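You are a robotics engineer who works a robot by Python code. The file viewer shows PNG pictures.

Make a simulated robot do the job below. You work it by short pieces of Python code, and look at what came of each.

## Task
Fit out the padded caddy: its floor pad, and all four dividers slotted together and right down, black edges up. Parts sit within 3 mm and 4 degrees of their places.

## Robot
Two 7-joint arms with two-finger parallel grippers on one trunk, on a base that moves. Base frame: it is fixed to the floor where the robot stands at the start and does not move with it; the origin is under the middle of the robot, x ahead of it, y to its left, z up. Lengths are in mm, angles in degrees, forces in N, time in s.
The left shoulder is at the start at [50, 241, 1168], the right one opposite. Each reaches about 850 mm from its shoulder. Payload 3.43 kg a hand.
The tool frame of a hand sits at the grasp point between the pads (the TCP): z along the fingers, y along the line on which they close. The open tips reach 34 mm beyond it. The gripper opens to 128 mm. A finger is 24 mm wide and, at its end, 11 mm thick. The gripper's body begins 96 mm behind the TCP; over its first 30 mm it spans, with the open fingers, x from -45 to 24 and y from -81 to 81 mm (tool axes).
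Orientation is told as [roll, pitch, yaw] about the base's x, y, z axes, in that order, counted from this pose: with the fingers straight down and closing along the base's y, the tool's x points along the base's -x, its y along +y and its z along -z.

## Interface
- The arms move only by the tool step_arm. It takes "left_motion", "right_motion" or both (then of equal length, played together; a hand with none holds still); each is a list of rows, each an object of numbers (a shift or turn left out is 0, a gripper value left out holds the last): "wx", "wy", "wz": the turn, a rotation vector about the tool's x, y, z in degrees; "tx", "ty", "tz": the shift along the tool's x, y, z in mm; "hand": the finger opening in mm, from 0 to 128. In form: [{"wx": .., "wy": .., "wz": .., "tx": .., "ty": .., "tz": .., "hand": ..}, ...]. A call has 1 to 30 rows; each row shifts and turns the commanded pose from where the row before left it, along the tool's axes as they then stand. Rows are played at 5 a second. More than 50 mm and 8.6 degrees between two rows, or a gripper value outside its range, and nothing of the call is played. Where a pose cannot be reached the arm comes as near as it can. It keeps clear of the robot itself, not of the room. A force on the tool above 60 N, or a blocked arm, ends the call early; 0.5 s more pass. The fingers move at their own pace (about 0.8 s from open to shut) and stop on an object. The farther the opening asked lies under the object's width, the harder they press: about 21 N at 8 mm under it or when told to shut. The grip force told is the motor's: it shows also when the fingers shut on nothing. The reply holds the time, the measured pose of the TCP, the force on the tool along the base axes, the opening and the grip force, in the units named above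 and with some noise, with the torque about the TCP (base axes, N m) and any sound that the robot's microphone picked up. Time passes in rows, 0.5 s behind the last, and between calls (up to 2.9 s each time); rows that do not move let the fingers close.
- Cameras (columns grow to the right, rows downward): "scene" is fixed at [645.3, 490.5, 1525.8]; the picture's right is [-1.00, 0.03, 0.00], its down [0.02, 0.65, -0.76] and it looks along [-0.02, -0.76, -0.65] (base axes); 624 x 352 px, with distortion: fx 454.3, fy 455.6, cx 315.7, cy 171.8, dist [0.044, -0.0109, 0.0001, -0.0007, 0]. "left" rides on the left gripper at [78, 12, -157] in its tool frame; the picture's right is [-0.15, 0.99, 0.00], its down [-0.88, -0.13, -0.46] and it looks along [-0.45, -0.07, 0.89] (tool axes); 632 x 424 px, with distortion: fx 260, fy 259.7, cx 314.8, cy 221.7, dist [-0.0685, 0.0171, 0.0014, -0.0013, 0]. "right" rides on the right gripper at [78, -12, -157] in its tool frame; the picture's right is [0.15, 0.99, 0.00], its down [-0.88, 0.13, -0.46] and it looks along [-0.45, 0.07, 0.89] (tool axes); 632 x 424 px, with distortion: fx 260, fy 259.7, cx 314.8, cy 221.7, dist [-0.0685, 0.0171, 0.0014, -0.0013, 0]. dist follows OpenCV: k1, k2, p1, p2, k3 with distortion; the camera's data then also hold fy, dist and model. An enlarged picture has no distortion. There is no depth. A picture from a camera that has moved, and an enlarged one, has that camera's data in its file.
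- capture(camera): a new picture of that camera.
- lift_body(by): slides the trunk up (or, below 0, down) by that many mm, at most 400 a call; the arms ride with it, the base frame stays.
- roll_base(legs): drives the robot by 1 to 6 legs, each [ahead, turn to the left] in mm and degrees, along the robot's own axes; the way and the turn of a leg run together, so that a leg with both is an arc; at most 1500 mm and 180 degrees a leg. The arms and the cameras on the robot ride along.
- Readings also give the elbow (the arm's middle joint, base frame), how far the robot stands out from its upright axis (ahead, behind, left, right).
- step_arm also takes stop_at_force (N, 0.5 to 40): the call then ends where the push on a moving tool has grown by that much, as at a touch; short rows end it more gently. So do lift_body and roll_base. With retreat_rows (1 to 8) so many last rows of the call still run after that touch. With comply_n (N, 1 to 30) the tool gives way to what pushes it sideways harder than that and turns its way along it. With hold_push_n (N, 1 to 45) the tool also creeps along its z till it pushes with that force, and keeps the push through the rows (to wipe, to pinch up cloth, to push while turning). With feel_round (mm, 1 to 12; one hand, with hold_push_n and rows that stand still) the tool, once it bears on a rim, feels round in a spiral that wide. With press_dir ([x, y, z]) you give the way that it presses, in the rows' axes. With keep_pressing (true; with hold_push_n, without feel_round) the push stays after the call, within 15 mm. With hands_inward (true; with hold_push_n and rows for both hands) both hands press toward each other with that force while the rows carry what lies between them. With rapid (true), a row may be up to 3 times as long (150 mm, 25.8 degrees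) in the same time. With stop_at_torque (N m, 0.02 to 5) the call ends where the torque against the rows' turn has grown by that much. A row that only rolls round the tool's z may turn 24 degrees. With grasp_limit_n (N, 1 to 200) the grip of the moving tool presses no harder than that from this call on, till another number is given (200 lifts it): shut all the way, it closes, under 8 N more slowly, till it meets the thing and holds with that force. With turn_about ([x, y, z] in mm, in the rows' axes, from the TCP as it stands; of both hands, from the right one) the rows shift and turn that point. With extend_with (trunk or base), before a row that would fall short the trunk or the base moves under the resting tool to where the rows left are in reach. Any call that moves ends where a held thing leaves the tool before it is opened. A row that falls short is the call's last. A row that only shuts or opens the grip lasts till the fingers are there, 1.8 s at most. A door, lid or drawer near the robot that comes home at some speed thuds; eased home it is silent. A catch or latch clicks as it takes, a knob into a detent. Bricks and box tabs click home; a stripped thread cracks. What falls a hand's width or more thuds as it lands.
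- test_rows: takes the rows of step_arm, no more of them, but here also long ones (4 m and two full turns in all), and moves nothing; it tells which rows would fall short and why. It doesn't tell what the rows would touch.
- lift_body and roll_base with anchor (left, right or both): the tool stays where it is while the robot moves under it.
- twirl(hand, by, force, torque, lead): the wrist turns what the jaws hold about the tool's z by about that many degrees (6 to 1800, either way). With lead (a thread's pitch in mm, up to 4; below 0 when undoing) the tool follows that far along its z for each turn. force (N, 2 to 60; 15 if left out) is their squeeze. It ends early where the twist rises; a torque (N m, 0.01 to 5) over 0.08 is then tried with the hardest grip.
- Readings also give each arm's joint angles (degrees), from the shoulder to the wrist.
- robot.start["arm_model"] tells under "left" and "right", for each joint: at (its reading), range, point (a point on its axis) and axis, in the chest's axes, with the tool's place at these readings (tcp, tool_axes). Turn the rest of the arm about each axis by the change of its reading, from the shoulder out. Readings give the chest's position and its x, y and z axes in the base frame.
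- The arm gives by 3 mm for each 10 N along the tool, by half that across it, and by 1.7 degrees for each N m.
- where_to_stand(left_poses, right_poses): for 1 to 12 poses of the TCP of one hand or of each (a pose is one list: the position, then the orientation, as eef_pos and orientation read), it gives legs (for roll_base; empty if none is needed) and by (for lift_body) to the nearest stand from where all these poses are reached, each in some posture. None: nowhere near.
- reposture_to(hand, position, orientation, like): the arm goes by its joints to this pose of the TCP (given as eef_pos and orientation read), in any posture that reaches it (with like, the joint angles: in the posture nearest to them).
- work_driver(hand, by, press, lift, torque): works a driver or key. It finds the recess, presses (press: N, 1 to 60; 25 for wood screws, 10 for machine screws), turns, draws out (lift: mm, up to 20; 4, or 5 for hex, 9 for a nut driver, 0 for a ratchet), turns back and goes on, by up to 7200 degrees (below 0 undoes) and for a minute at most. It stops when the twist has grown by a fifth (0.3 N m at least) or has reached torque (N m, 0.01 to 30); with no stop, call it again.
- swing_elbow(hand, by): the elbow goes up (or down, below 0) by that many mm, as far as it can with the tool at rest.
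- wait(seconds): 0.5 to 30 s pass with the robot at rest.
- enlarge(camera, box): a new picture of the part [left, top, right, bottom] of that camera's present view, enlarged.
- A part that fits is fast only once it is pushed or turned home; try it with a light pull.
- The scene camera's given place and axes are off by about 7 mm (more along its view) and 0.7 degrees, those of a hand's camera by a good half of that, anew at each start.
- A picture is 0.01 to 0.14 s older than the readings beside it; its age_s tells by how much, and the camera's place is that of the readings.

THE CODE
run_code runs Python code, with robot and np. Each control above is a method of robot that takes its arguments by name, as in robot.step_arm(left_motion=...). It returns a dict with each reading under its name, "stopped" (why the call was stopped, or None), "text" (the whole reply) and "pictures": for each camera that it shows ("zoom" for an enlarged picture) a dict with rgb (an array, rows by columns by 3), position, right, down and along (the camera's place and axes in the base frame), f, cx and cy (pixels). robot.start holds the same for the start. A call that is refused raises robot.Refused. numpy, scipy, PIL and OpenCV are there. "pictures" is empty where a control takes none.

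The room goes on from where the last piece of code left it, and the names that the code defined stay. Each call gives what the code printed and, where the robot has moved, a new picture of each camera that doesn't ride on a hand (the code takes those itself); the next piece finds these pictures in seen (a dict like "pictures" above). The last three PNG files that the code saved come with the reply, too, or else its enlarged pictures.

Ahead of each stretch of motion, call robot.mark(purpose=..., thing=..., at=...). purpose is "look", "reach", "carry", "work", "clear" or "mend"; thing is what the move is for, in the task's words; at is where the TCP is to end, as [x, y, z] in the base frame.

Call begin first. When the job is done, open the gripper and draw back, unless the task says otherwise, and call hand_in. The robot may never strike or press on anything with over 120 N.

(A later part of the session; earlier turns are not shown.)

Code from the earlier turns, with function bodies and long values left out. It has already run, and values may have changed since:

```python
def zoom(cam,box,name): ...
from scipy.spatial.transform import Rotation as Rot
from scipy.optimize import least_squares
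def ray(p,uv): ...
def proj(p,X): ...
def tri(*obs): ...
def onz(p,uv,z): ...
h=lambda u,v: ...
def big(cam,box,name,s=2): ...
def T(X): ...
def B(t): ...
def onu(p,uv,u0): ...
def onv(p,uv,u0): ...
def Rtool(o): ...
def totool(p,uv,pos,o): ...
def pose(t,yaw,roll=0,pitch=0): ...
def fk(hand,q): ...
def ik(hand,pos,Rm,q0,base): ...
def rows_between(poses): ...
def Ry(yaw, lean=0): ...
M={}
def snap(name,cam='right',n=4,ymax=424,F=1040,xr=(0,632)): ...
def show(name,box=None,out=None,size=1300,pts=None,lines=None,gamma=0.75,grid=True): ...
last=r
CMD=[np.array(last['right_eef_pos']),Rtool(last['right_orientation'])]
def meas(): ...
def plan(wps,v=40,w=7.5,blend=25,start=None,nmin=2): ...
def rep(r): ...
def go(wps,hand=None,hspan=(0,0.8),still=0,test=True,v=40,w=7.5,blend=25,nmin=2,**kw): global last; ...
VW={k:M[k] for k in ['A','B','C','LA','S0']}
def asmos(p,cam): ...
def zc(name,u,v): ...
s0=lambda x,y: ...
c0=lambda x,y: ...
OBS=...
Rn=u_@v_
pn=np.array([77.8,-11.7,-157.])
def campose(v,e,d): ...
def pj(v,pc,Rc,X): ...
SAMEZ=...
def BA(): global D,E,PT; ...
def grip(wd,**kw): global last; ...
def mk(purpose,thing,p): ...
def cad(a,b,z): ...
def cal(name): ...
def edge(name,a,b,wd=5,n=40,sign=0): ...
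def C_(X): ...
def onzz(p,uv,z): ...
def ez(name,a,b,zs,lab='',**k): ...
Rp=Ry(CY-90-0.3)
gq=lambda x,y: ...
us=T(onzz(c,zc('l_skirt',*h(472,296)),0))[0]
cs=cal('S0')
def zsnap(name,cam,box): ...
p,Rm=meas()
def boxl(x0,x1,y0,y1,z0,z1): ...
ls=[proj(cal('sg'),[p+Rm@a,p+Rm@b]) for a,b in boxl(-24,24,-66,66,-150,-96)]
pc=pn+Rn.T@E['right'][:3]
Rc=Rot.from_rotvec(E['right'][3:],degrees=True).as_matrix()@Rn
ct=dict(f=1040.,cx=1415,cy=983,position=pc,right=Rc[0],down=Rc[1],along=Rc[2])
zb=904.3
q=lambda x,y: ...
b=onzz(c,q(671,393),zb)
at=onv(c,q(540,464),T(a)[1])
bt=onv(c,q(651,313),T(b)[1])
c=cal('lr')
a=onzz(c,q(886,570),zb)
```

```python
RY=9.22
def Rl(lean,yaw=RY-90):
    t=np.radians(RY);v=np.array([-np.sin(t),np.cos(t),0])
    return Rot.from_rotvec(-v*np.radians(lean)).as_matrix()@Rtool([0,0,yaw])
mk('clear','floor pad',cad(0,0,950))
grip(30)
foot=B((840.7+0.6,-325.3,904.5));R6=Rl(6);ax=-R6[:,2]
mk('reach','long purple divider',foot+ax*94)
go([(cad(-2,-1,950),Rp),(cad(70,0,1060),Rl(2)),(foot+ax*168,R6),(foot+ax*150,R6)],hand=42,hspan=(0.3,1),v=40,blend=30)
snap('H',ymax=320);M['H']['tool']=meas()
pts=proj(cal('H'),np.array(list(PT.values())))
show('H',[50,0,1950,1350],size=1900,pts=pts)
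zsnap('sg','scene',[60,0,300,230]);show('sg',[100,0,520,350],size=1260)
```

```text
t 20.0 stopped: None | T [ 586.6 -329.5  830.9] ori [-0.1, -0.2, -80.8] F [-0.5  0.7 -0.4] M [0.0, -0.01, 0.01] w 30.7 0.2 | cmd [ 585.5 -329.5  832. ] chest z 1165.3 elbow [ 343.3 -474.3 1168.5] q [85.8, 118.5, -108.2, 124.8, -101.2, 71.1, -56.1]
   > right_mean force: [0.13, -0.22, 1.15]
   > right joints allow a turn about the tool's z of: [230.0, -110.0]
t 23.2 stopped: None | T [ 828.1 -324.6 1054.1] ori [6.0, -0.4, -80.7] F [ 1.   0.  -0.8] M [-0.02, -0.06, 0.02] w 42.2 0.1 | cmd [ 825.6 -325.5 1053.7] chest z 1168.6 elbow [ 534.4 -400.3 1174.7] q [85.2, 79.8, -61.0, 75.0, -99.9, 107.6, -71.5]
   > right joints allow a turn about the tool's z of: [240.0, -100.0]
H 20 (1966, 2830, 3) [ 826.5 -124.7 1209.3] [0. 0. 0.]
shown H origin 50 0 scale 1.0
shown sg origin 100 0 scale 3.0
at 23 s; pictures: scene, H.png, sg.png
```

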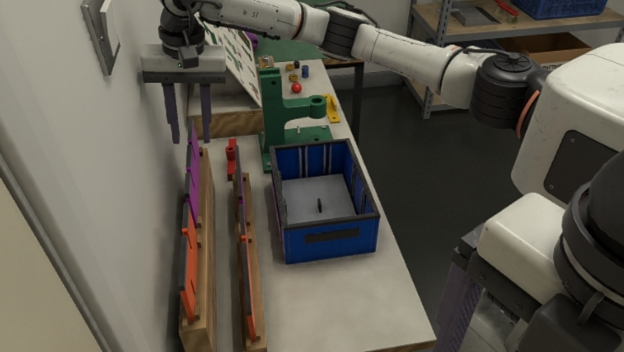

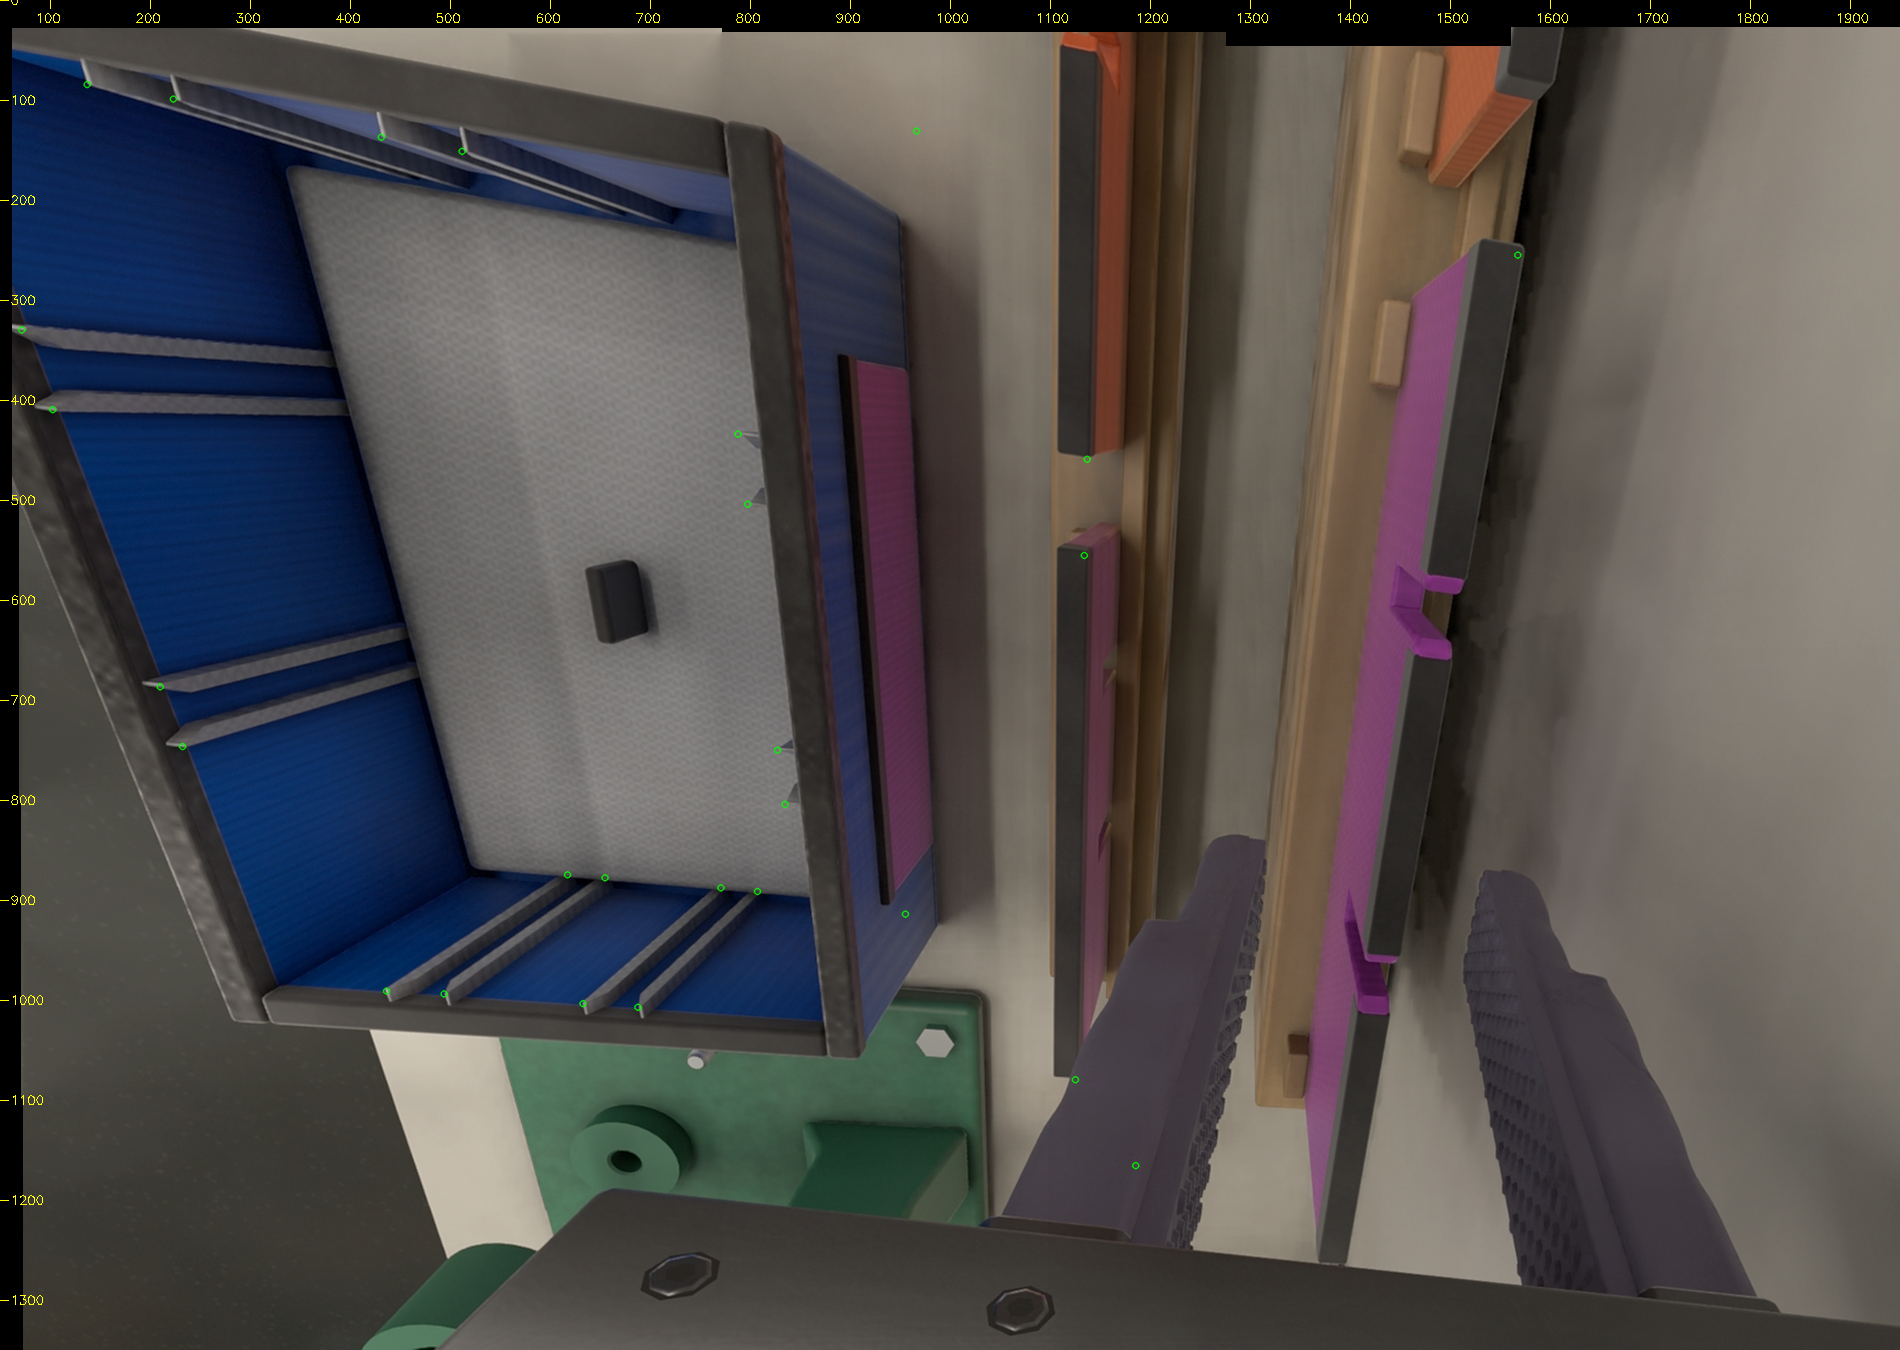

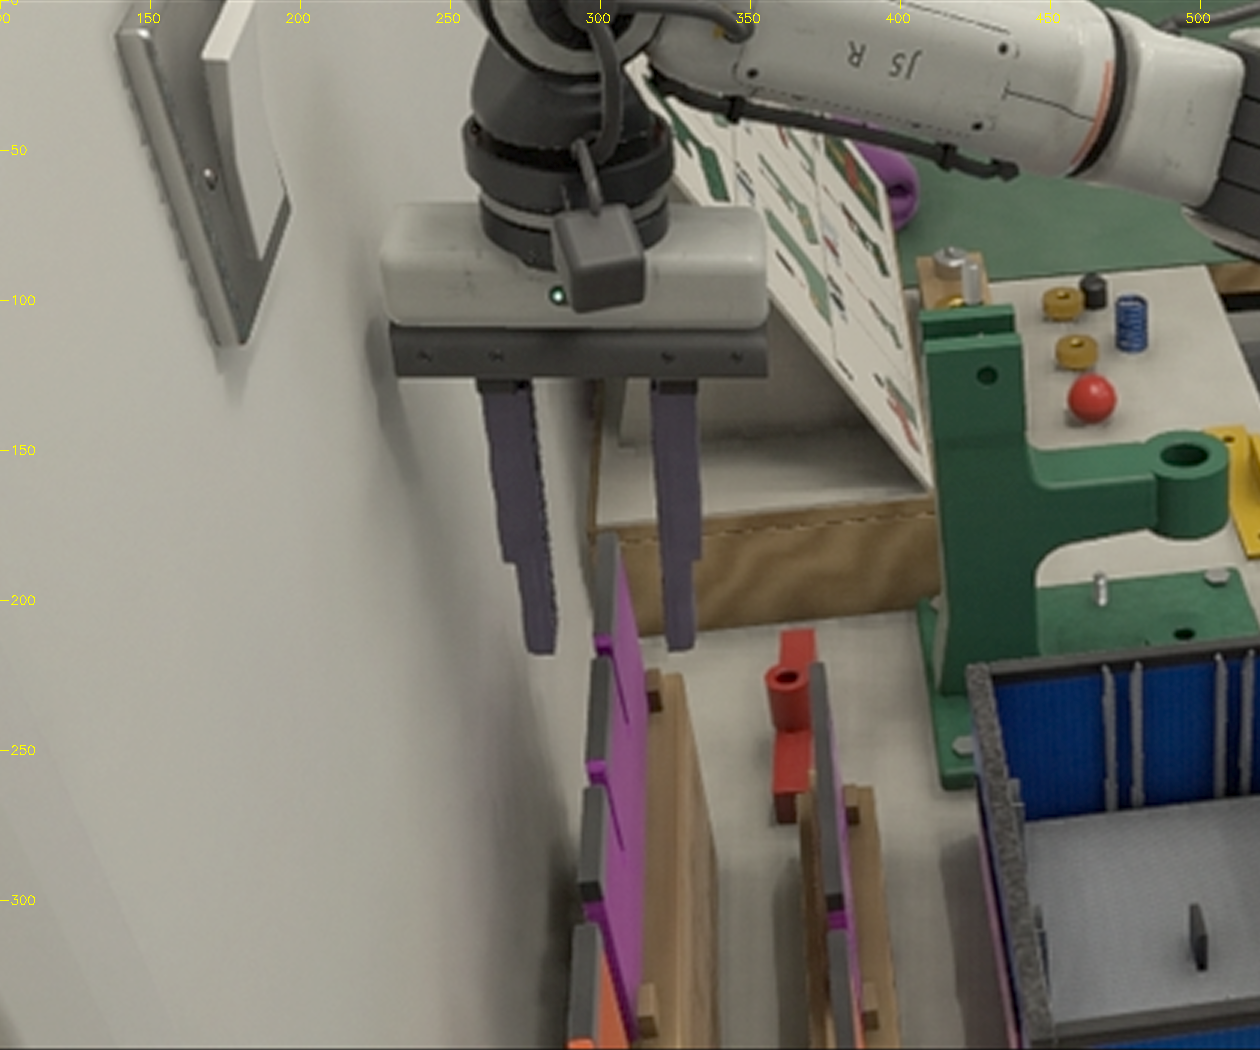

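```python
def add(view,off,d):
    VW[view]=M[view]
    for n,uv in d.items():OBS.setdefault(n,{})[view]=(uv[0]+off,uv[1])
add('H',50,dict(W1=(87,84),W2=(178,99),W3=(384,137),W4=(466,150),N4=(22,329),N3=(54,409),N2=(161,685),N1=(183,746),F4=(741,433),F3=(750,503),F2=(779,748),F1=(787,802),E1=(387,990),E2=(446,993),E3=(585,1003),E4=(639,1006),noE=(1093,457),npW=(1091,545),npE=(1078,1078),fpW=(1526,246),fpE=(1346,1264),foE=(1556,83)))
add('S0',200,dict(fpE=(692,600),foE=(672,941)))
add('E',1500,dict(noE=(851,669),npW=(787,783)))
add('F',800,dict(W1=(394,149),W2=(515,170),W3=(788,217),W4=(899,236),N4=(190,503),N3=(196,613),N2=(212,960),N1=(214,1033),F4=(1119,643),F3=(1086,739),F2=(977,1054),F1=(954,1121)))
add('D',0,dict(pad1=(1021,155),pad2=(1985,318),tcorner=(2182,181)))
SAMEZ[5]+=['fpE','foE']
BA()
def truetool(name):
    c=cal(name);Rc=np.array([c['right'],c['down'],c['along']])
    pc=pn+Rn.T@E['right'][:3];Rct=Rot.from_rotvec(E['right'][3:],degrees=True).as_matrix()@Rn
    Rt=Rc.T@Rct;return c['position']-Rt@pc,Rt
p,Rt=truetool('H');print();print(T(p),T(CMD[0]),T(100*Rot.from_matrix(Rt@CMD[1].T).as_rotvec(degrees=True))/100)
c=cal('H')
for uv in [(1482,238),(1526,246),(1428,574),(1467,578),(1413,655),(1450,660),(1366,953),(1397,957),(1357,1012),(1388,1015),(1319,1262),(1346,1264)]:print(T(onzz(c,(uv[0]+50,uv[1]),PT['fpW'][2])))
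```

```text
A rms 1.13 [-0.15 -0.21 -0.83  0.01  0.05  0.05] [('pad1', array([-1.1, -3.1])), ('tabN', array([-3.7,  4.3]))]
B rms 0.51 [ 0.4   0.48  0.24 -0.05 -0.03 -0.05] []
C rms 0.5 [-0.43 -0.44 -0.22 -0.03  0.02  0.03] []
LA rms 0.82 [ 0.31 -0.24 -0.18 -0.03 -0.06 -0.09] []
S0 rms 0.74 [-0.  0.  0. -0.  0.  0.] [('npW', array([0.1, 3. ]))]
L0 rms 0.89 [-0.23  0.22  0.23  0.03  0.05  0.09] []
R0 rms 0.59 [ 0.17  0.22 -0.06  0.05 -0.04  0.  ] []
H rms 0.85 [-0.48  0.01  0.08 -0.01  0.02 -0.05] [('npW', array([-1.6,  4.5]))]
E rms 0.45 [-0.1   0.11  0.18  0.01  0.02 -0.  ] []
F rms 0.62 [ 0.11 -0.17 -0.19  0.   -0.02  0.02] []
D rms 0.3 [ 0.34  0.43  0.97  0.06 -0.   -0.03] []
fing [-0.4 -0.9 -0.7  2.   1.7  0.9  0.4  0.1 -0.6 -4.5] [ 0.09  0.73 -0.13]
right [ 0.41 -1.82 -6.07 -0.11  0.2  -0.32]
left [ 5.25 -0.76  5.41  0.04 -0.29  0.01]
scene [-6.48  1.74  1.22 -0.39  0.37  0.44]
tcorner [437.1   4.6 778.1]; tback [881.3  11.  778.1]; pad1 [ 463.2 -177.9  785.2]; pad2 [460.8 -22.4 785.2]; pad3 [686.3 -19.1 785.1]; pad4 [ 688.2 -174.7  785.3]; tabN [562.4 -98.9 810.3]; tabF [586.8 -98.5 810.6]; W1 [ 537.7 -213.8  887.1]; W2 [ 554.9 -213.6  887. ]; W3 [ 596. -213.  887.]; W4 [ 612.9 -212.7  887. ]; N1 [ 508.6 -368.   887.3]; N2 [ 508.5 -351.   887.2]; N3 [ 507.3 -283.1  887.2]; N4 [ 506.8 -265.9  887.2]; F1 [ 669.1 -365.3  887.2]; F2 [ 668.6 -348.2  887.2]; F3 [ 667.5 -280.4  887.1]; F4 [ 667.1 -263.4  887.1]; E1 [ 541.5 -444.3  887.1]; E2 [ 558.4 -443.7  887.1]; E3 [ 599.4 -443.4  887. ]; E4 [ 616.1 -442.8  887.3]; E1b [ 542.9 -444.2  787.5]; E2b [ 556.9 -443.9  787.5]; E3b [ 600.9 -443.3  787.5]; E4b [ 615.  -443.3  787.5]; floorFE [ 673.6 -447.2  787.5]; npE [ 761.8 -444.8  908.2]; npW [ 760.  -276.7  908.2]; noE [ 760.1 -254.2  908.2]; noW [756.1 -17.5 908.1]; fpW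 [ 843.7 -205.9  993.9]; foW [841.4 -16.2 993.9]; fos [ 842.5 -110.1  993.8]; blk [819.1  -6.1 778. ]; blktop [817.9  -5.7 903.1]; nblk [733.9  -7.  778.1]; red [ 779.9 -541.   829.9]; fpE [ 846.7 -443.4  993.8]; foE [ 843.7 -183.2  993.9]; 
[ 827.7 -324.1 1054.2] [ 825.6 -325.5 1053.7] [-0.264 -0.042  0.028]
[ 835.8 -206.   993.9]
[ 843.8 -205.8  993.9]
[ 836.4 -261.7  993.9]
[ 844.4 -261.3  993.9]
[ 836.2 -277.6  993.9]
[ 844.1 -277.5  993.9]
[ 837.1 -346.6  993.9]
[ 844.7 -346.9  993.9]
[ 837.4 -362.7  993.9]
[ 845.2 -362.8  993.9]
[ 838.9 -443.1  993.9]
[ 846.6 -443.4  993.9]
at 23 s; pictures: none, as the robot has not moved
```

```python
foot=B((839.7,-326.0,903.3))
go([(foot+ax*94,R6)],v=5,stop_at_force=5)
if not last['stopped']:
    grip(0)
zsnap('sg','scene',[100,30,300,250]);show('sg',[140,0,480,350],size=1050)
snap('I',ymax=320,xr=(230,470));M['I']['tool']=meas()
show('I',[1050,0,2000,1350],size=1350)
```

```text
t 26.2 stopped: None | T [ 832.6 -326.9  997.7] ori [6.0, -0.4, -80.7] F [0.2 0.3 0.6] M [0.0, -0.01, 0.0] w 42.2 0.0 | cmd [ 829.9 -326.1  996.8] chest z 1168.6 elbow [ 527.8 -407.9 1165.5] q [77.7, 82.2, -63.8, 76.8, -97.2, 97.6, -70.9]
   > right joints allow a turn about the tool's z of: [240.0, -100.0]
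t 27.4 stopped: None | T [ 833.  -326.4  997.8] ori [5.8, -0.4, -80.7] F [-0.7  0.6  0.8] M [-0.03, 0.1, -0.03] w 6.9 21.2 | cmd [ 829.9 -326.1  996.8] chest z 1168.6 elbow [ 528.8 -404.7 1163.9] q [77.8, 81.8, -63.7, 76.3, -97.3, 97.9, -71.0]
   > right_mean force: [-0.56, 0.14, 0.1]
   > right joints allow a turn about the tool's z of: [240.0, -100.0]
shown sg origin 140 0 scale 3.0
I 8 (1966, 2830, 3) [ 833.2 -125.  1152.3] [0. 0. 0.]
shown I origin 1050 0 scale 1.0
at 27 s; pictures: scene, sg.png, I.png
```

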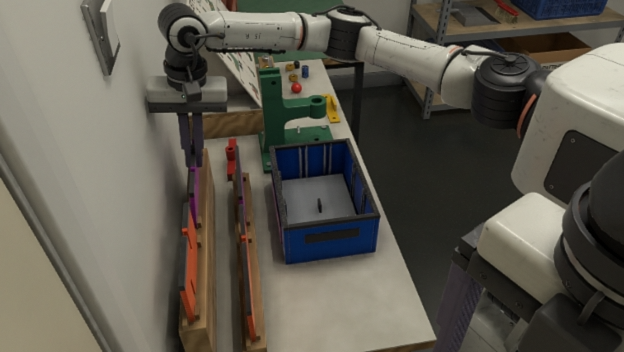

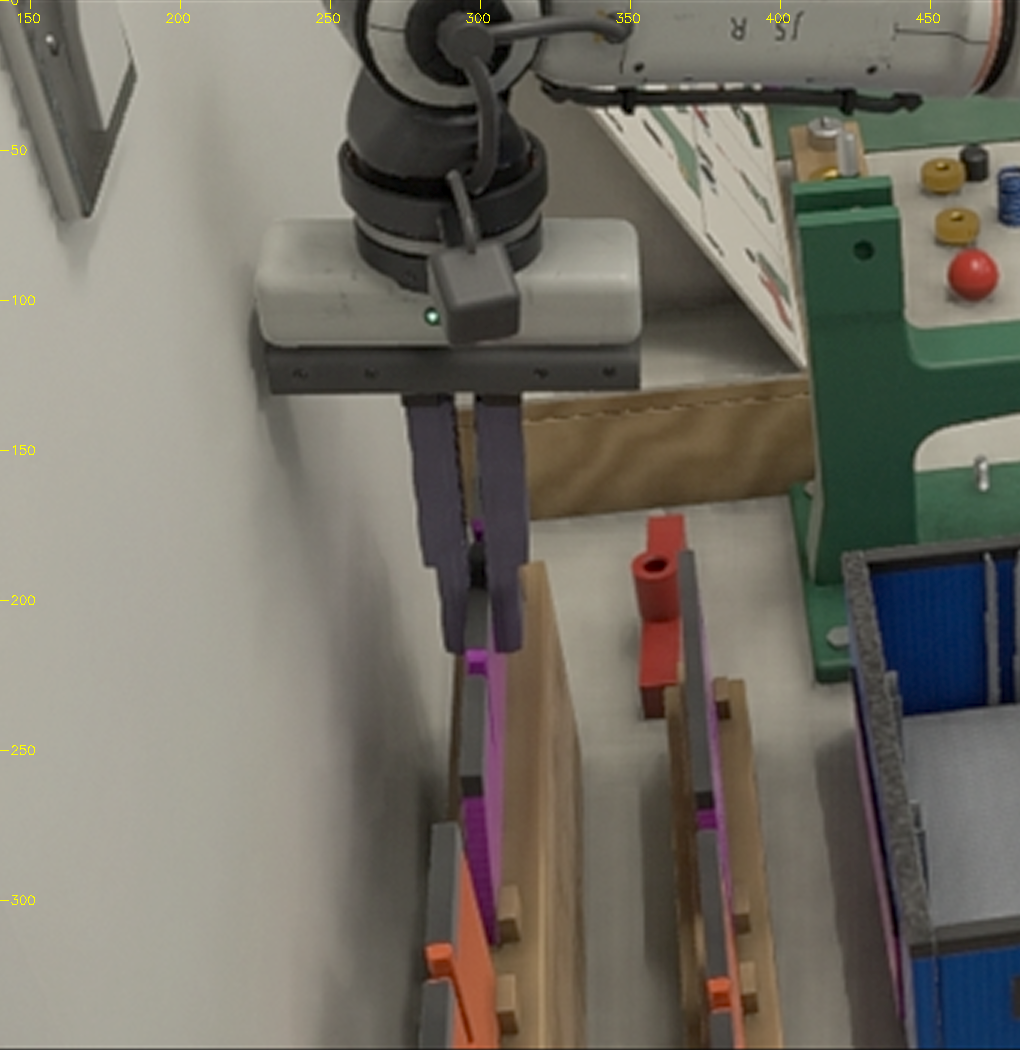

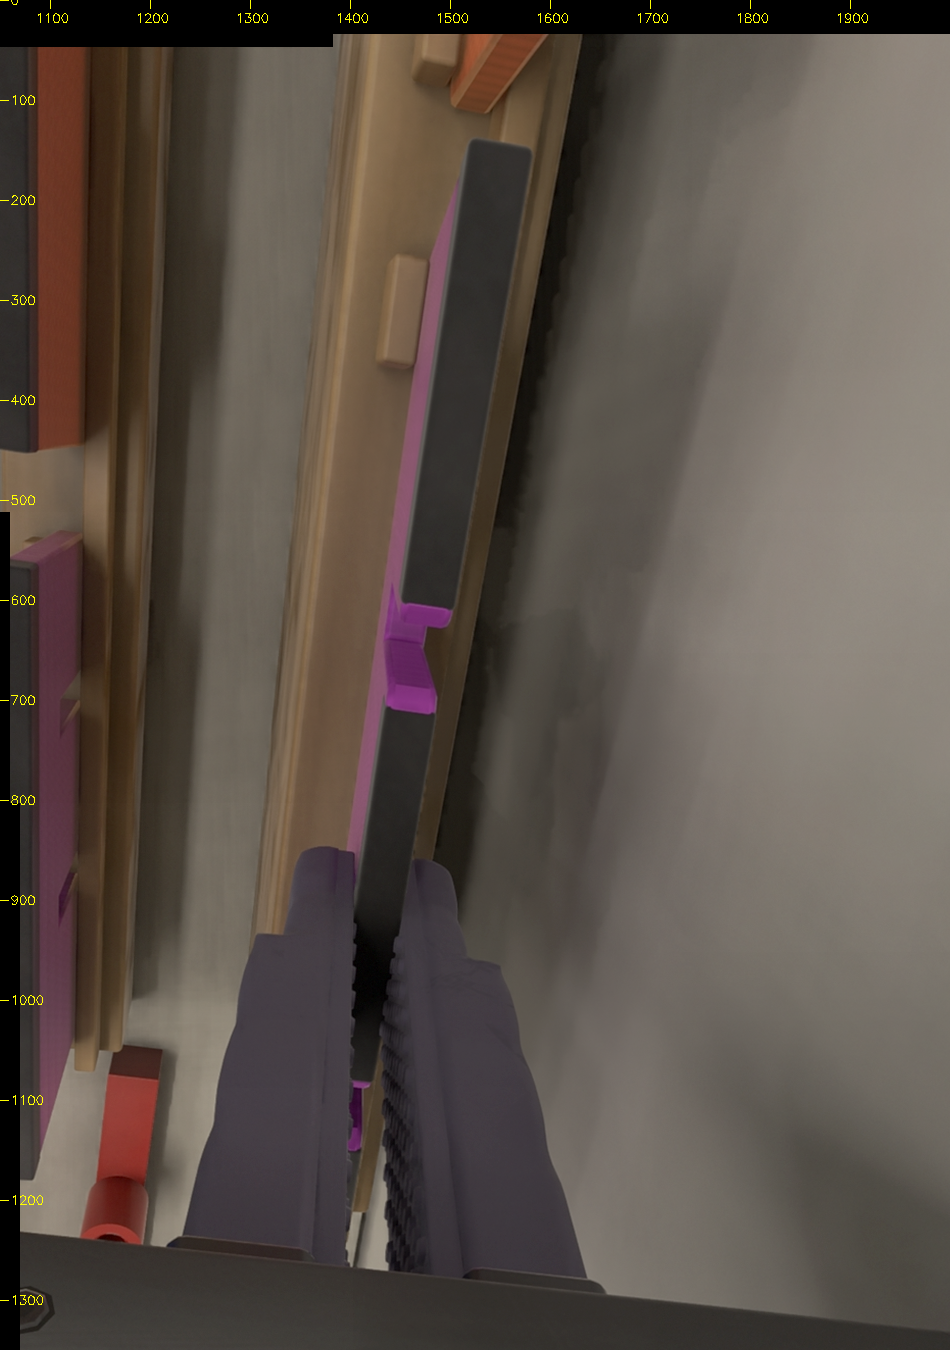

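```python
RIB={}
for i,a in enumerate([-48.5,-31.5,9.5,26.5]):RIB['W%d'%(i+1)]=(a,115.15);RIB['E%d'%(i+1)]=(a,-115.15)
for i,b in enumerate([-38.5,-21.5,46.5,63.5]):RIB['N%d'%(i+1)]=(-80.15,b);RIB['F%d'%(i+1)]=(80.15,b)
def f(x):
    t=np.radians(x[2]);Rr=np.array([[np.cos(t),-np.sin(t)],[np.sin(t),np.cos(t)]])
    return np.concatenate([x[:2]+Rr@np.array(RIB[n])-PT[n][:2] for n in RIB])
s=least_squares(f,[630,-240,9]);print(s.x,np.abs(s.fun).max());CC=np.r_[s.x[:2],0];CY=s.x[2];print(T(CC));ZR=887.15
p,Rt=truetool('F');print('F true',T(p),'cmd 585.5 -329.7 915',T(100*Rot.from_matrix(Rt@Rp.T).as_rotvec(degrees=True))/100)
pc=pn+Rn.T@E['right'][:3];Rc=Rot.from_rotvec(E['right'][3:],degrees=True).as_matrix()@Rn
ct=dict(f=1040.,cx=1415,cy=983,position=pc,right=Rc[0],down=Rc[1],along=Rc[2])
for uv in [(470,138),(533,148),(402,602),(452,609),(387,708),(433,714),(353,1080),(372,1083)]:print(onzz(ct,(uv[0]+1050,uv[1]),3.5).round(1))
OFF=B((1.8,-0.3,0.2))
RL=Ry(CY-90)
mk('carry','long purple divider',cad(-40,0,887))
go([(foot+ax*134,R6),(cad(-40,0,1030)-OFF,RL),(cad(-40,0,992)-OFF,RL)],v=30,blend=20)
snap('J',ymax=320,xr=(170,560));M['J']['tool']=meas()
pts=proj(cal('J'),np.array([cad(*RIB[n],ZR) for n in RIB]))
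show('J',[1000,0,2200,1350],size=1350,pts=pts)
zsnap('sg','scene',[260,110,400,270]);show('sg',[150,0,480,350],size=1050)
```

```text
[ 630.17898674 -237.65362929    9.40669057] 0.31838571600849264
[ 588.1 -328.2    0. ]
F true [ 588.7 -329.5  915.4] cmd 585.5 -329.7 915 [-0.207  0.075  0.179]
[118.9  -4.1   3.5]
[119.1   4.    3.5]
[63.1 -3.9  3.5]
[63.2  3.7  3.5]
[47.3 -3.8  3.5]
[47.3  3.5  3.5]
[-21.7   0.2   3.5]
[-21.9   3.8   3.5]
t 30.6 stopped: None | T [ 547.5 -329.1  991.8] ori [0.2, -0.1, -80.6] F [-0.1 -1.1 -0.7] M [0.04, -0.01, 0.0] w 6.9 20.7 | cmd [ 546.3 -328.5  991.8] chest z 1166.3 elbow [ 281.8 -466.2 1209.9] q [79.1, 130.9, -70.9, 133.8, -77.5, 92.6, -59.9]
   > right joints allow a turn about the tool's z of: [240.0, -110.0]
J 12 (1966, 2830, 3) [ 566.3 -168.8 1148.7] [0. 0. 0.]
shown J origin 1000 0 scale 1.0
shown sg origin 150 0 scale 3.0
at 31 s; pictures: scene, J.png, sg.png
```

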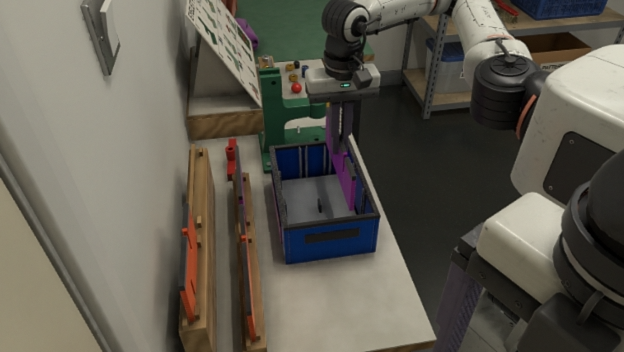

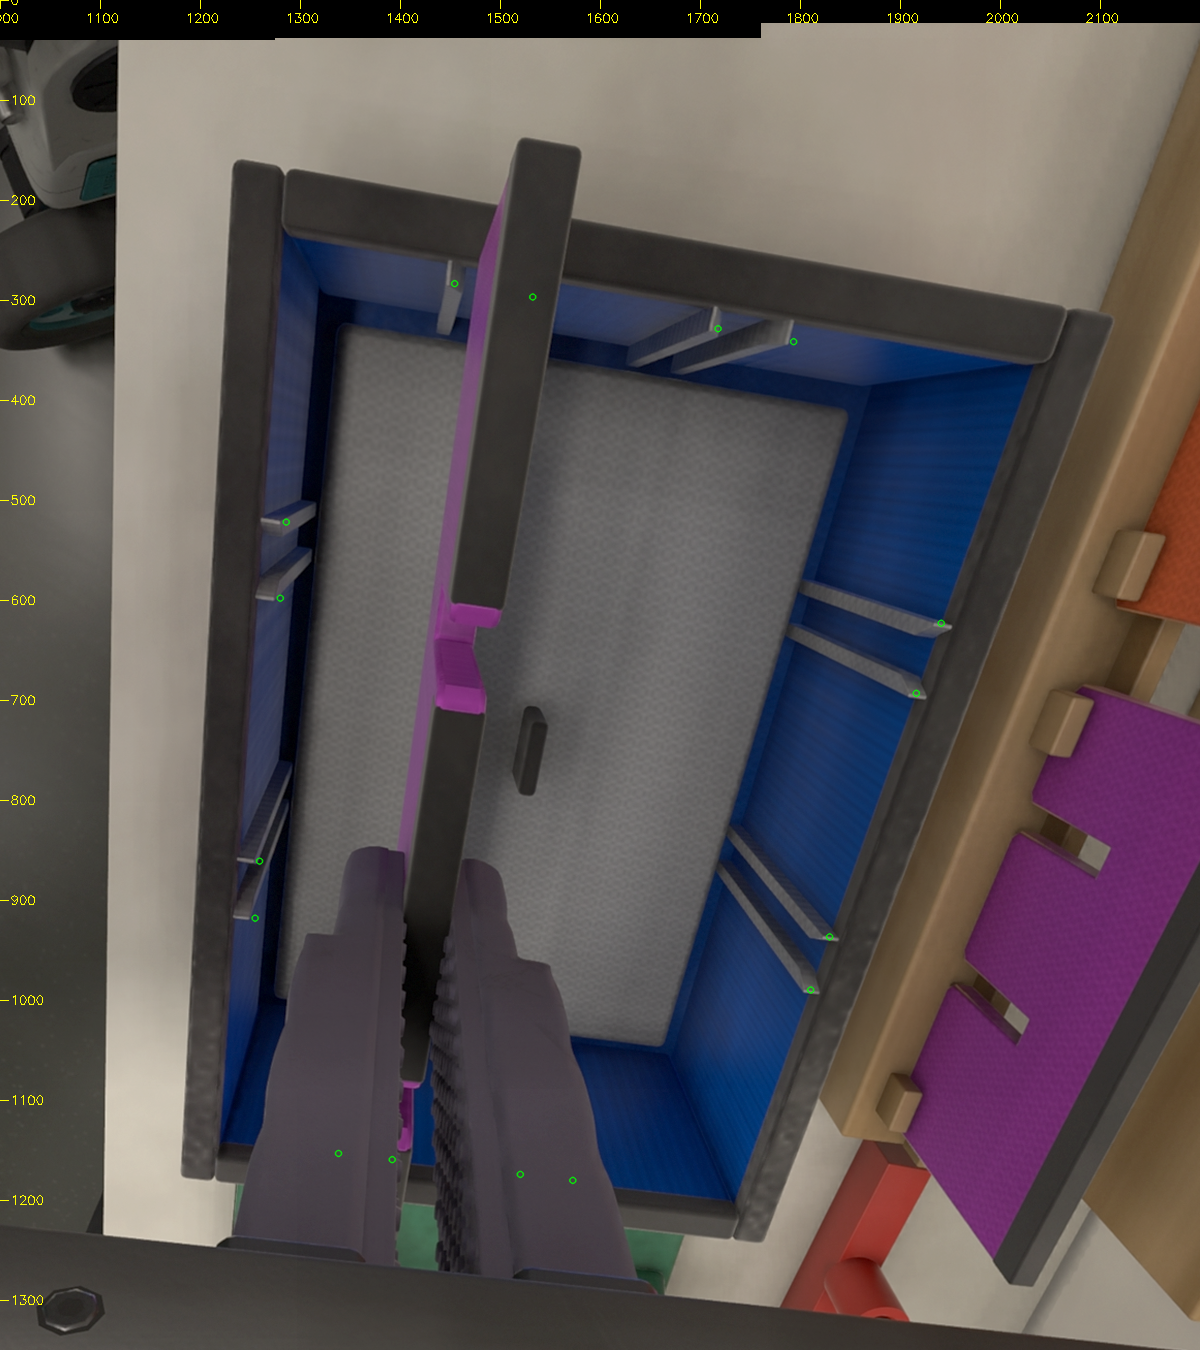

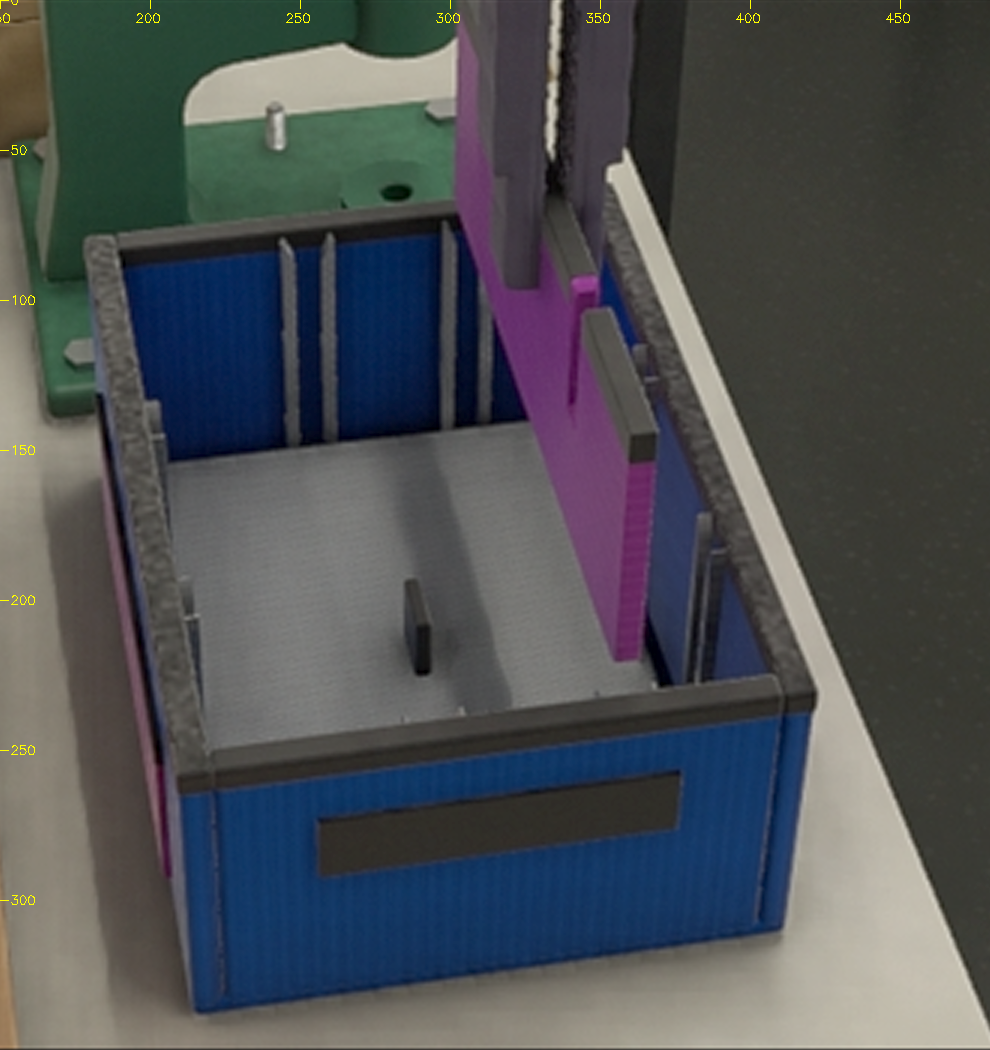

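```python
def reg(name,off,d):
    v=M[name];ns=list(d);uv=np.array([d[n] for n in ns],float)+[off,0]
    D[name]=np.zeros(6);c=cal(name);Rc0=np.array([c['right'],c['down'],c['along']])
    X=np.array([cad(*RIB[n],ZR) for n in ns])
    def dd(x):return np.r_[Rc0@x[:3],-Rc0@x[3:]]
    def f(x):
        pc,Rc=campose(v,E['right'],dd(x))
        return np.r_[(pj(v,pc,Rc,X)-uv).ravel(),x/[3,3,.6,.07,.07,.5]]
    s=least_squares(f,np.zeros(6),loss='soft_l1',f_scale=1.5);D[name]=dd(s.x)
    p,Rt=truetool(name)
    print('reg',s.x.round(2),'rms',np.sqrt((s.fun[:-6]**2).mean()).round(2),'tool in caddy',C_(p),'cmd',C_(CMD[0]),'rot err',C_(CC+Rot.from_matrix(Rt@CMD[1].T).as_rotvec(degrees=True)))
    return p,Rt
p,Rt=reg('J',1000,dict(W1=(450,283),W3=(714,329),W4=(790,343),N4=(282,522),N3=(276,598),N2=(256,861),N1=(251,918),F4=(934,624),F3=(909,694),F2=(823,937),F1=(804,991)))
for a in [(118.7,0,93.5),(-118.5,0,93.5),(118.9,0,3.5),(-118.3,0,3.5)]:print(C_(p+Rt@np.array(a)))
ls=[proj(cal('sg'),[p+Rt@a,p+Rt@b]) for a,b in boxl(-118.5,118.7,-3.5,3.5,3.5,93.5)]
show('sg',[270,0,430,260],size=1040,lines=ls,pts=proj(cal('sg'),np.array([cad(*RIB[n],ZR) for n in RIB])))
```

```text
reg [ 0.58  0.4   0.26 -0.01 -0.05  0.16] rms 0.85 tool in caddy [-3.9070e+01  3.7000e-01  9.9209e+02] cmd [-4.180e+01  3.300e-01  9.918e+02] rot err [-0.09 -0.24  0.2 ]
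[-39.09 118.92 898.4 ]
[ -38.27 -118.28  898.79]
[-39.47 119.26 988.4 ]
[ -38.64 -117.94  988.78]
shown sg origin 270 0 scale 4.0
at 31 s; pictures: sg.png
```

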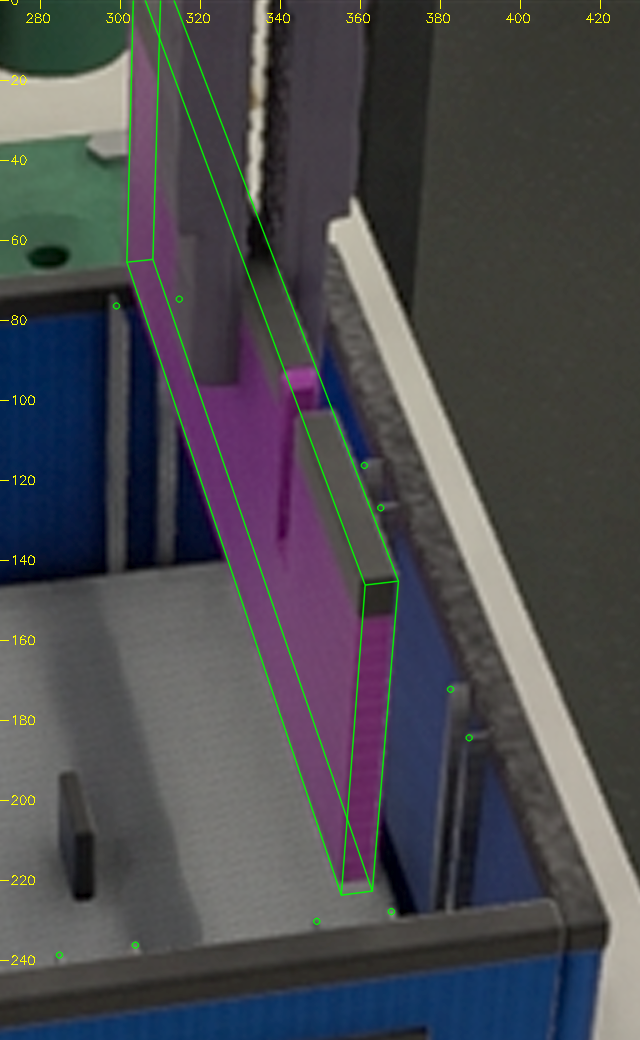

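```python
def cv(a):return cad(a[0],a[1],a[2])-CC
RL2=Rot.from_rotvec(cv((0.05,0.24,-0.2)),degrees=True).as_matrix()@RL
a,b=-42.7,-0.1
go([(cad(a,b,986),RL2),(cad(a,b,883),RL2)],v=5,blend=3,stop_at_force=6,still=2)
snap('K',ymax=320,xr=(170,632));M['K']['tool']=meas()
pts=proj(cal('K'),np.array([cad(*RIB[n],ZR) for n in RIB]))
show('K',[1000,0,2600,1350],size=1600,pts=pts)
zsnap('sg','scene',[260,130,400,270]);show('sg',[130,0,490,350],size=1080)
```

```text
t 35.9 stopped: stopped in row 24 (right hand): the force on the tool changed by as much as was asked; the commanded pose now lies on the row's line, as far along as the tool got | T [ 548.3 -329.   888.6] ori [-0.2, -0.2, -80.5] F [-0.5 -0.4  1.3] M [0.0, -0.03, -0.03] w 6.9 20.9 | cmd [ 545.4 -329.   883. ] chest z 1169.6 elbow [ 295.2 -471.5 1205.8] q [77.4, 128.3, -94.2, 134.3, -94.4, 74.8, -57.9]
   > right joints allow a turn about the tool's z of: [230.0, -110.0]
   > stopped in row 24 (right hand): the force on the tool changed by as much as was asked; the commanded pose now lies on the row's line, as far along as the tool got
K 16 (1966, 2830, 3) [ 567.  -168.6 1045.3] [0. 0. 0.]
shown K origin 1000 0 scale 1.0
shown sg origin 130 0 scale 3.0
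at 36 s; pictures: scene, K.png, sg.png
```

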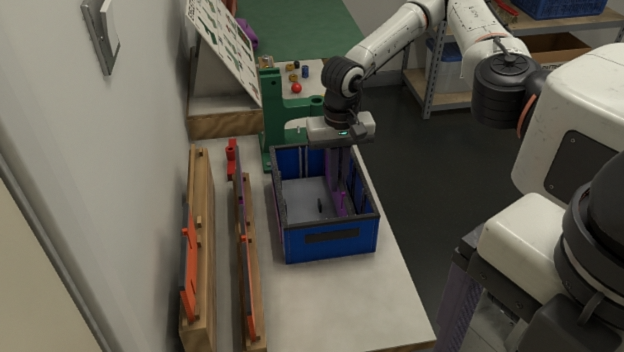

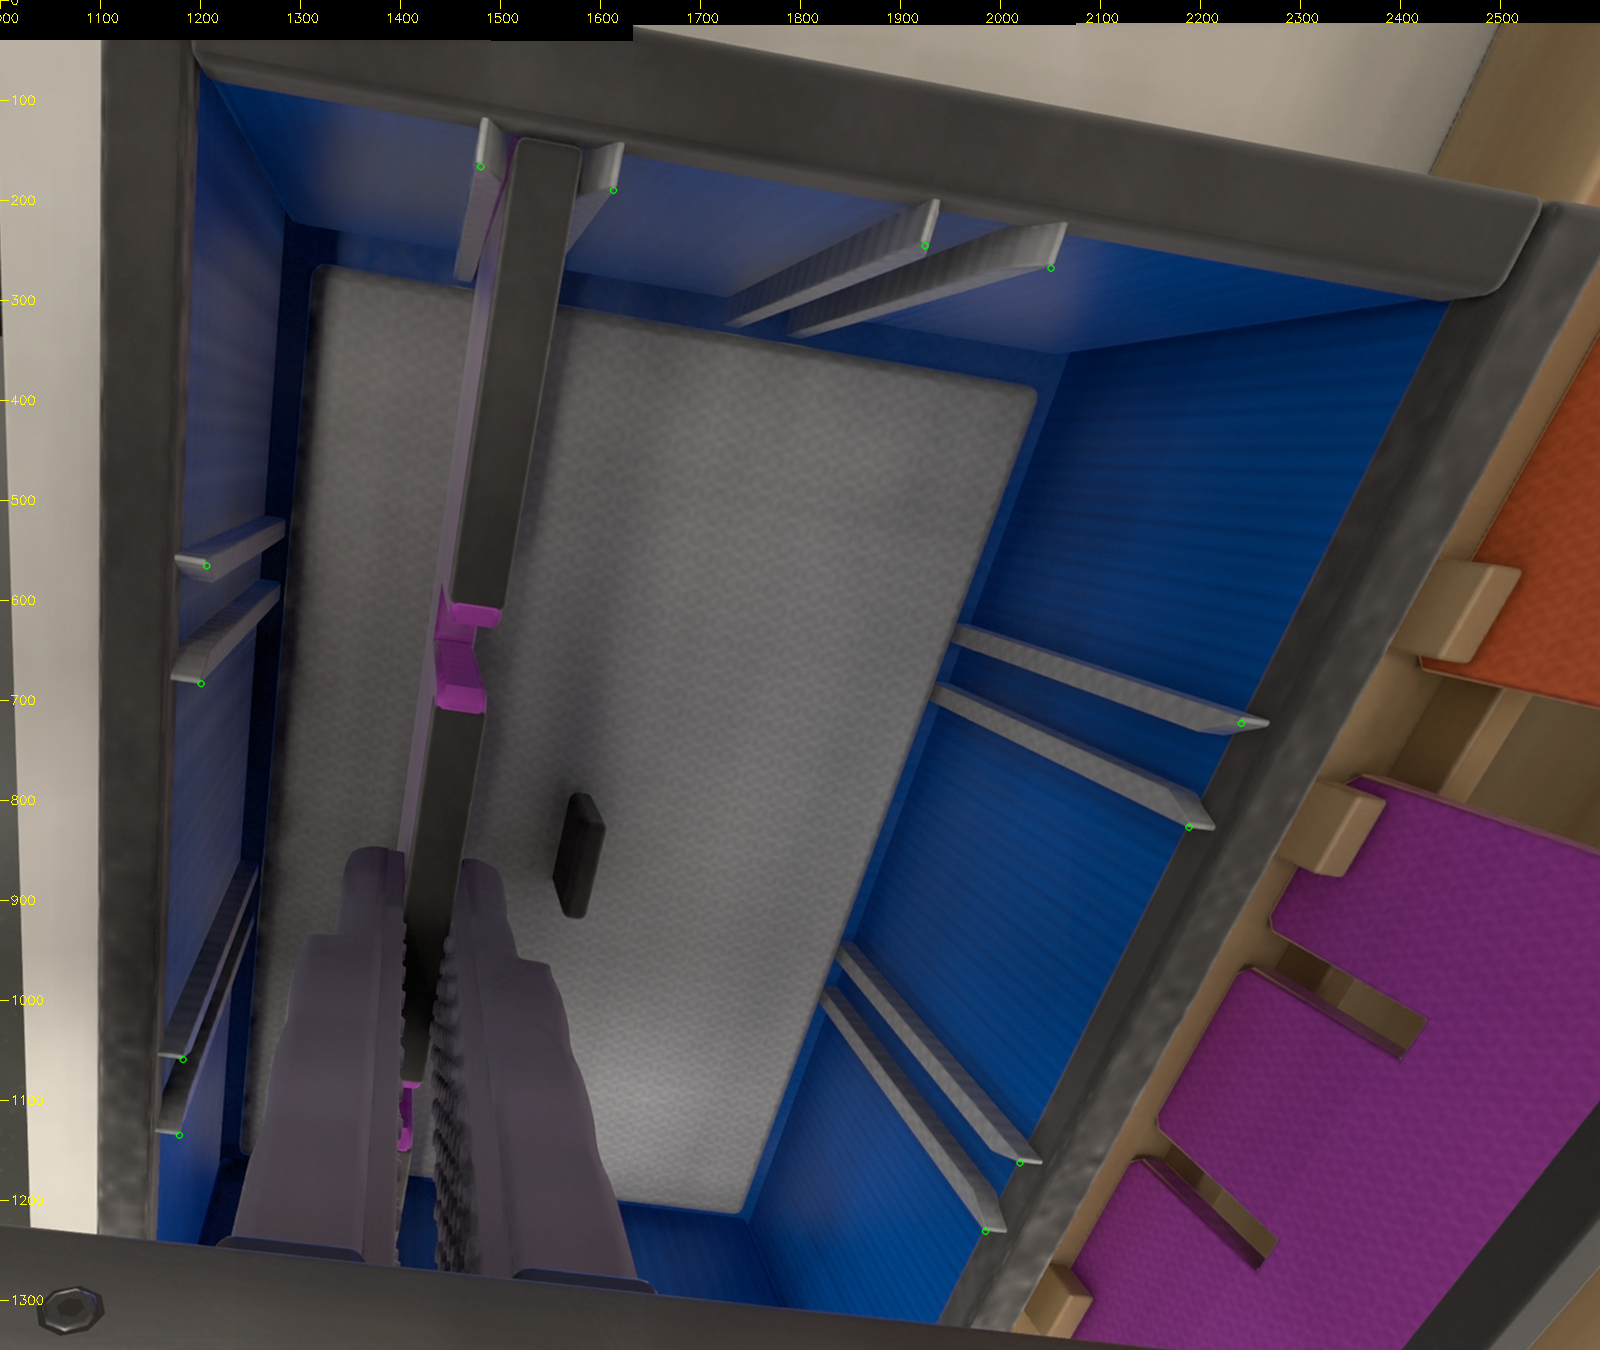

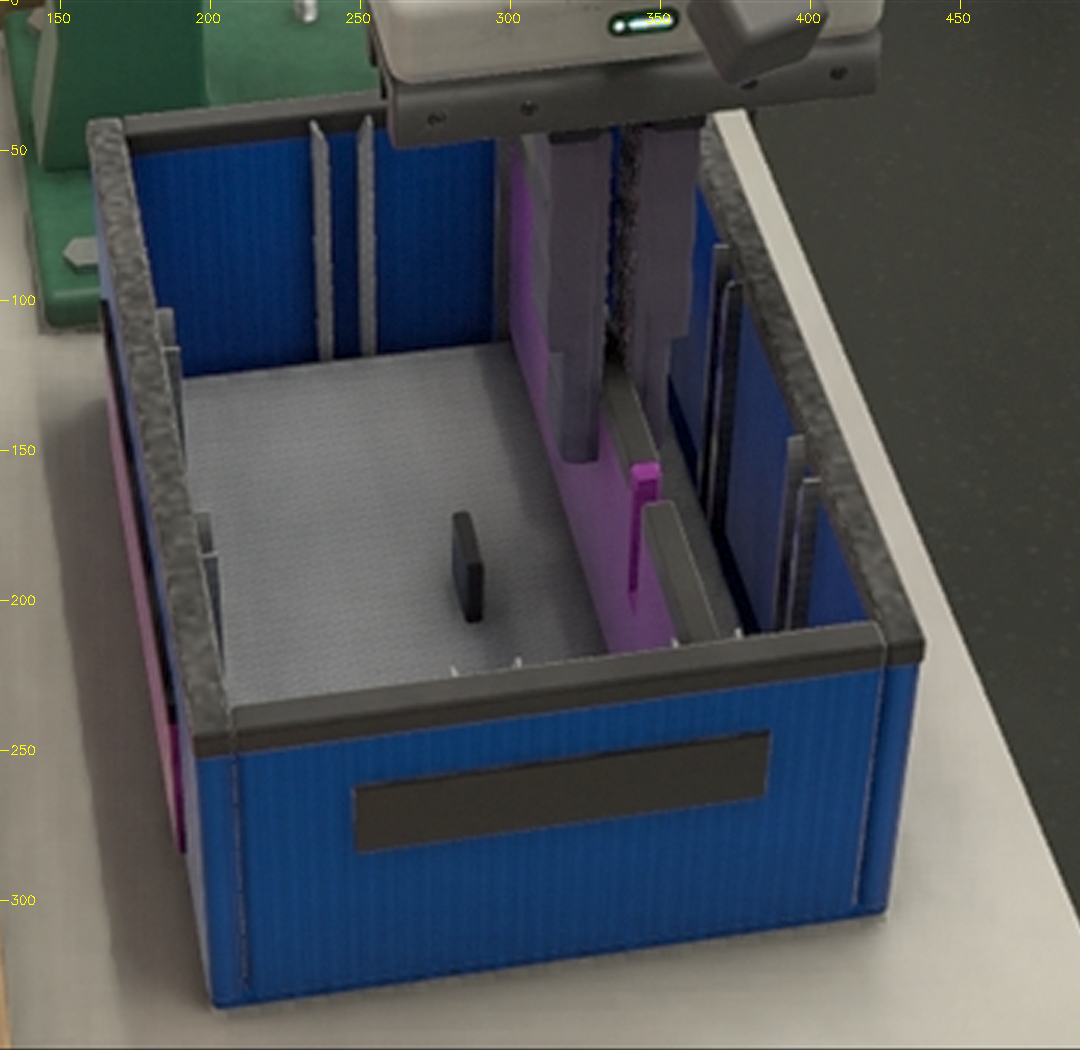

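```python
CMD[0]=cad(-42.7,-0.1,888.3)
mk('clear','long purple divider',cad(-40,0,960))
grip(24)
foot=B((839.1-2.4,-90.7-0.5,903.3))
mk('reach','short orange divider',foot+ax*94)
go([(cad(-42.7,-0.1,965),RL2),(B((700,-200,1062)),Rl(3.5)),(foot+ax*168,R6),(foot+ax*150,R6)],hand=42,hspan=(0.3,1),v=40,blend=30)
snap('N',ymax=320,xr=(60,480));M['N']['tool']=meas()
pts=proj(cal('N'),np.array(list(PT.values())))
show('N',[400,0,2000,1350],size=1600,pts=pts)
```

```text
t 36.6 stopped: None | T [ 545.5 -329.9  888. ] ori [-0.2, -0.2, -80.5] F [ 1.1 -0.4  0.1] M [0.01, 0.0, 0.0] w 24.2 0.1 | cmd [ 545.4 -329.   888.3] chest z 1169.7 elbow [ 295.9 -470.1 1206.3] q [77.4, 128.6, -94.3, 134.5, -94.4, 74.7, -58.1]
   > right_mean force: [-0.1, 0.02, 0.03]
   > right joints allow a turn about the tool's z of: [230.0, -110.0]
t 39.9 stopped: None | T [ 822.9  -91.7 1051.3] ori [5.8, -0.2, -80.8] F [0.8 0.5 0.7] M [0.0, -0.02, 0.03] w 42.0 0.0 | cmd [ 821.   -91.4 1052.5] chest z 1166.6 elbow [ 612.3 -304.  1184.5] q [94.0, 56.9, -73.6, 82.5, -95.3, 106.4, -39.6]
   > right joints allow a turn about the tool's z of: [210.0, -130.0]
N 12 (1966, 2830, 3) [ 789.3  106.1 1207.4] [0. 0. 0.]
shown N origin 400 0 scale 1.0
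at 40 s; pictures: scene, N.png
```

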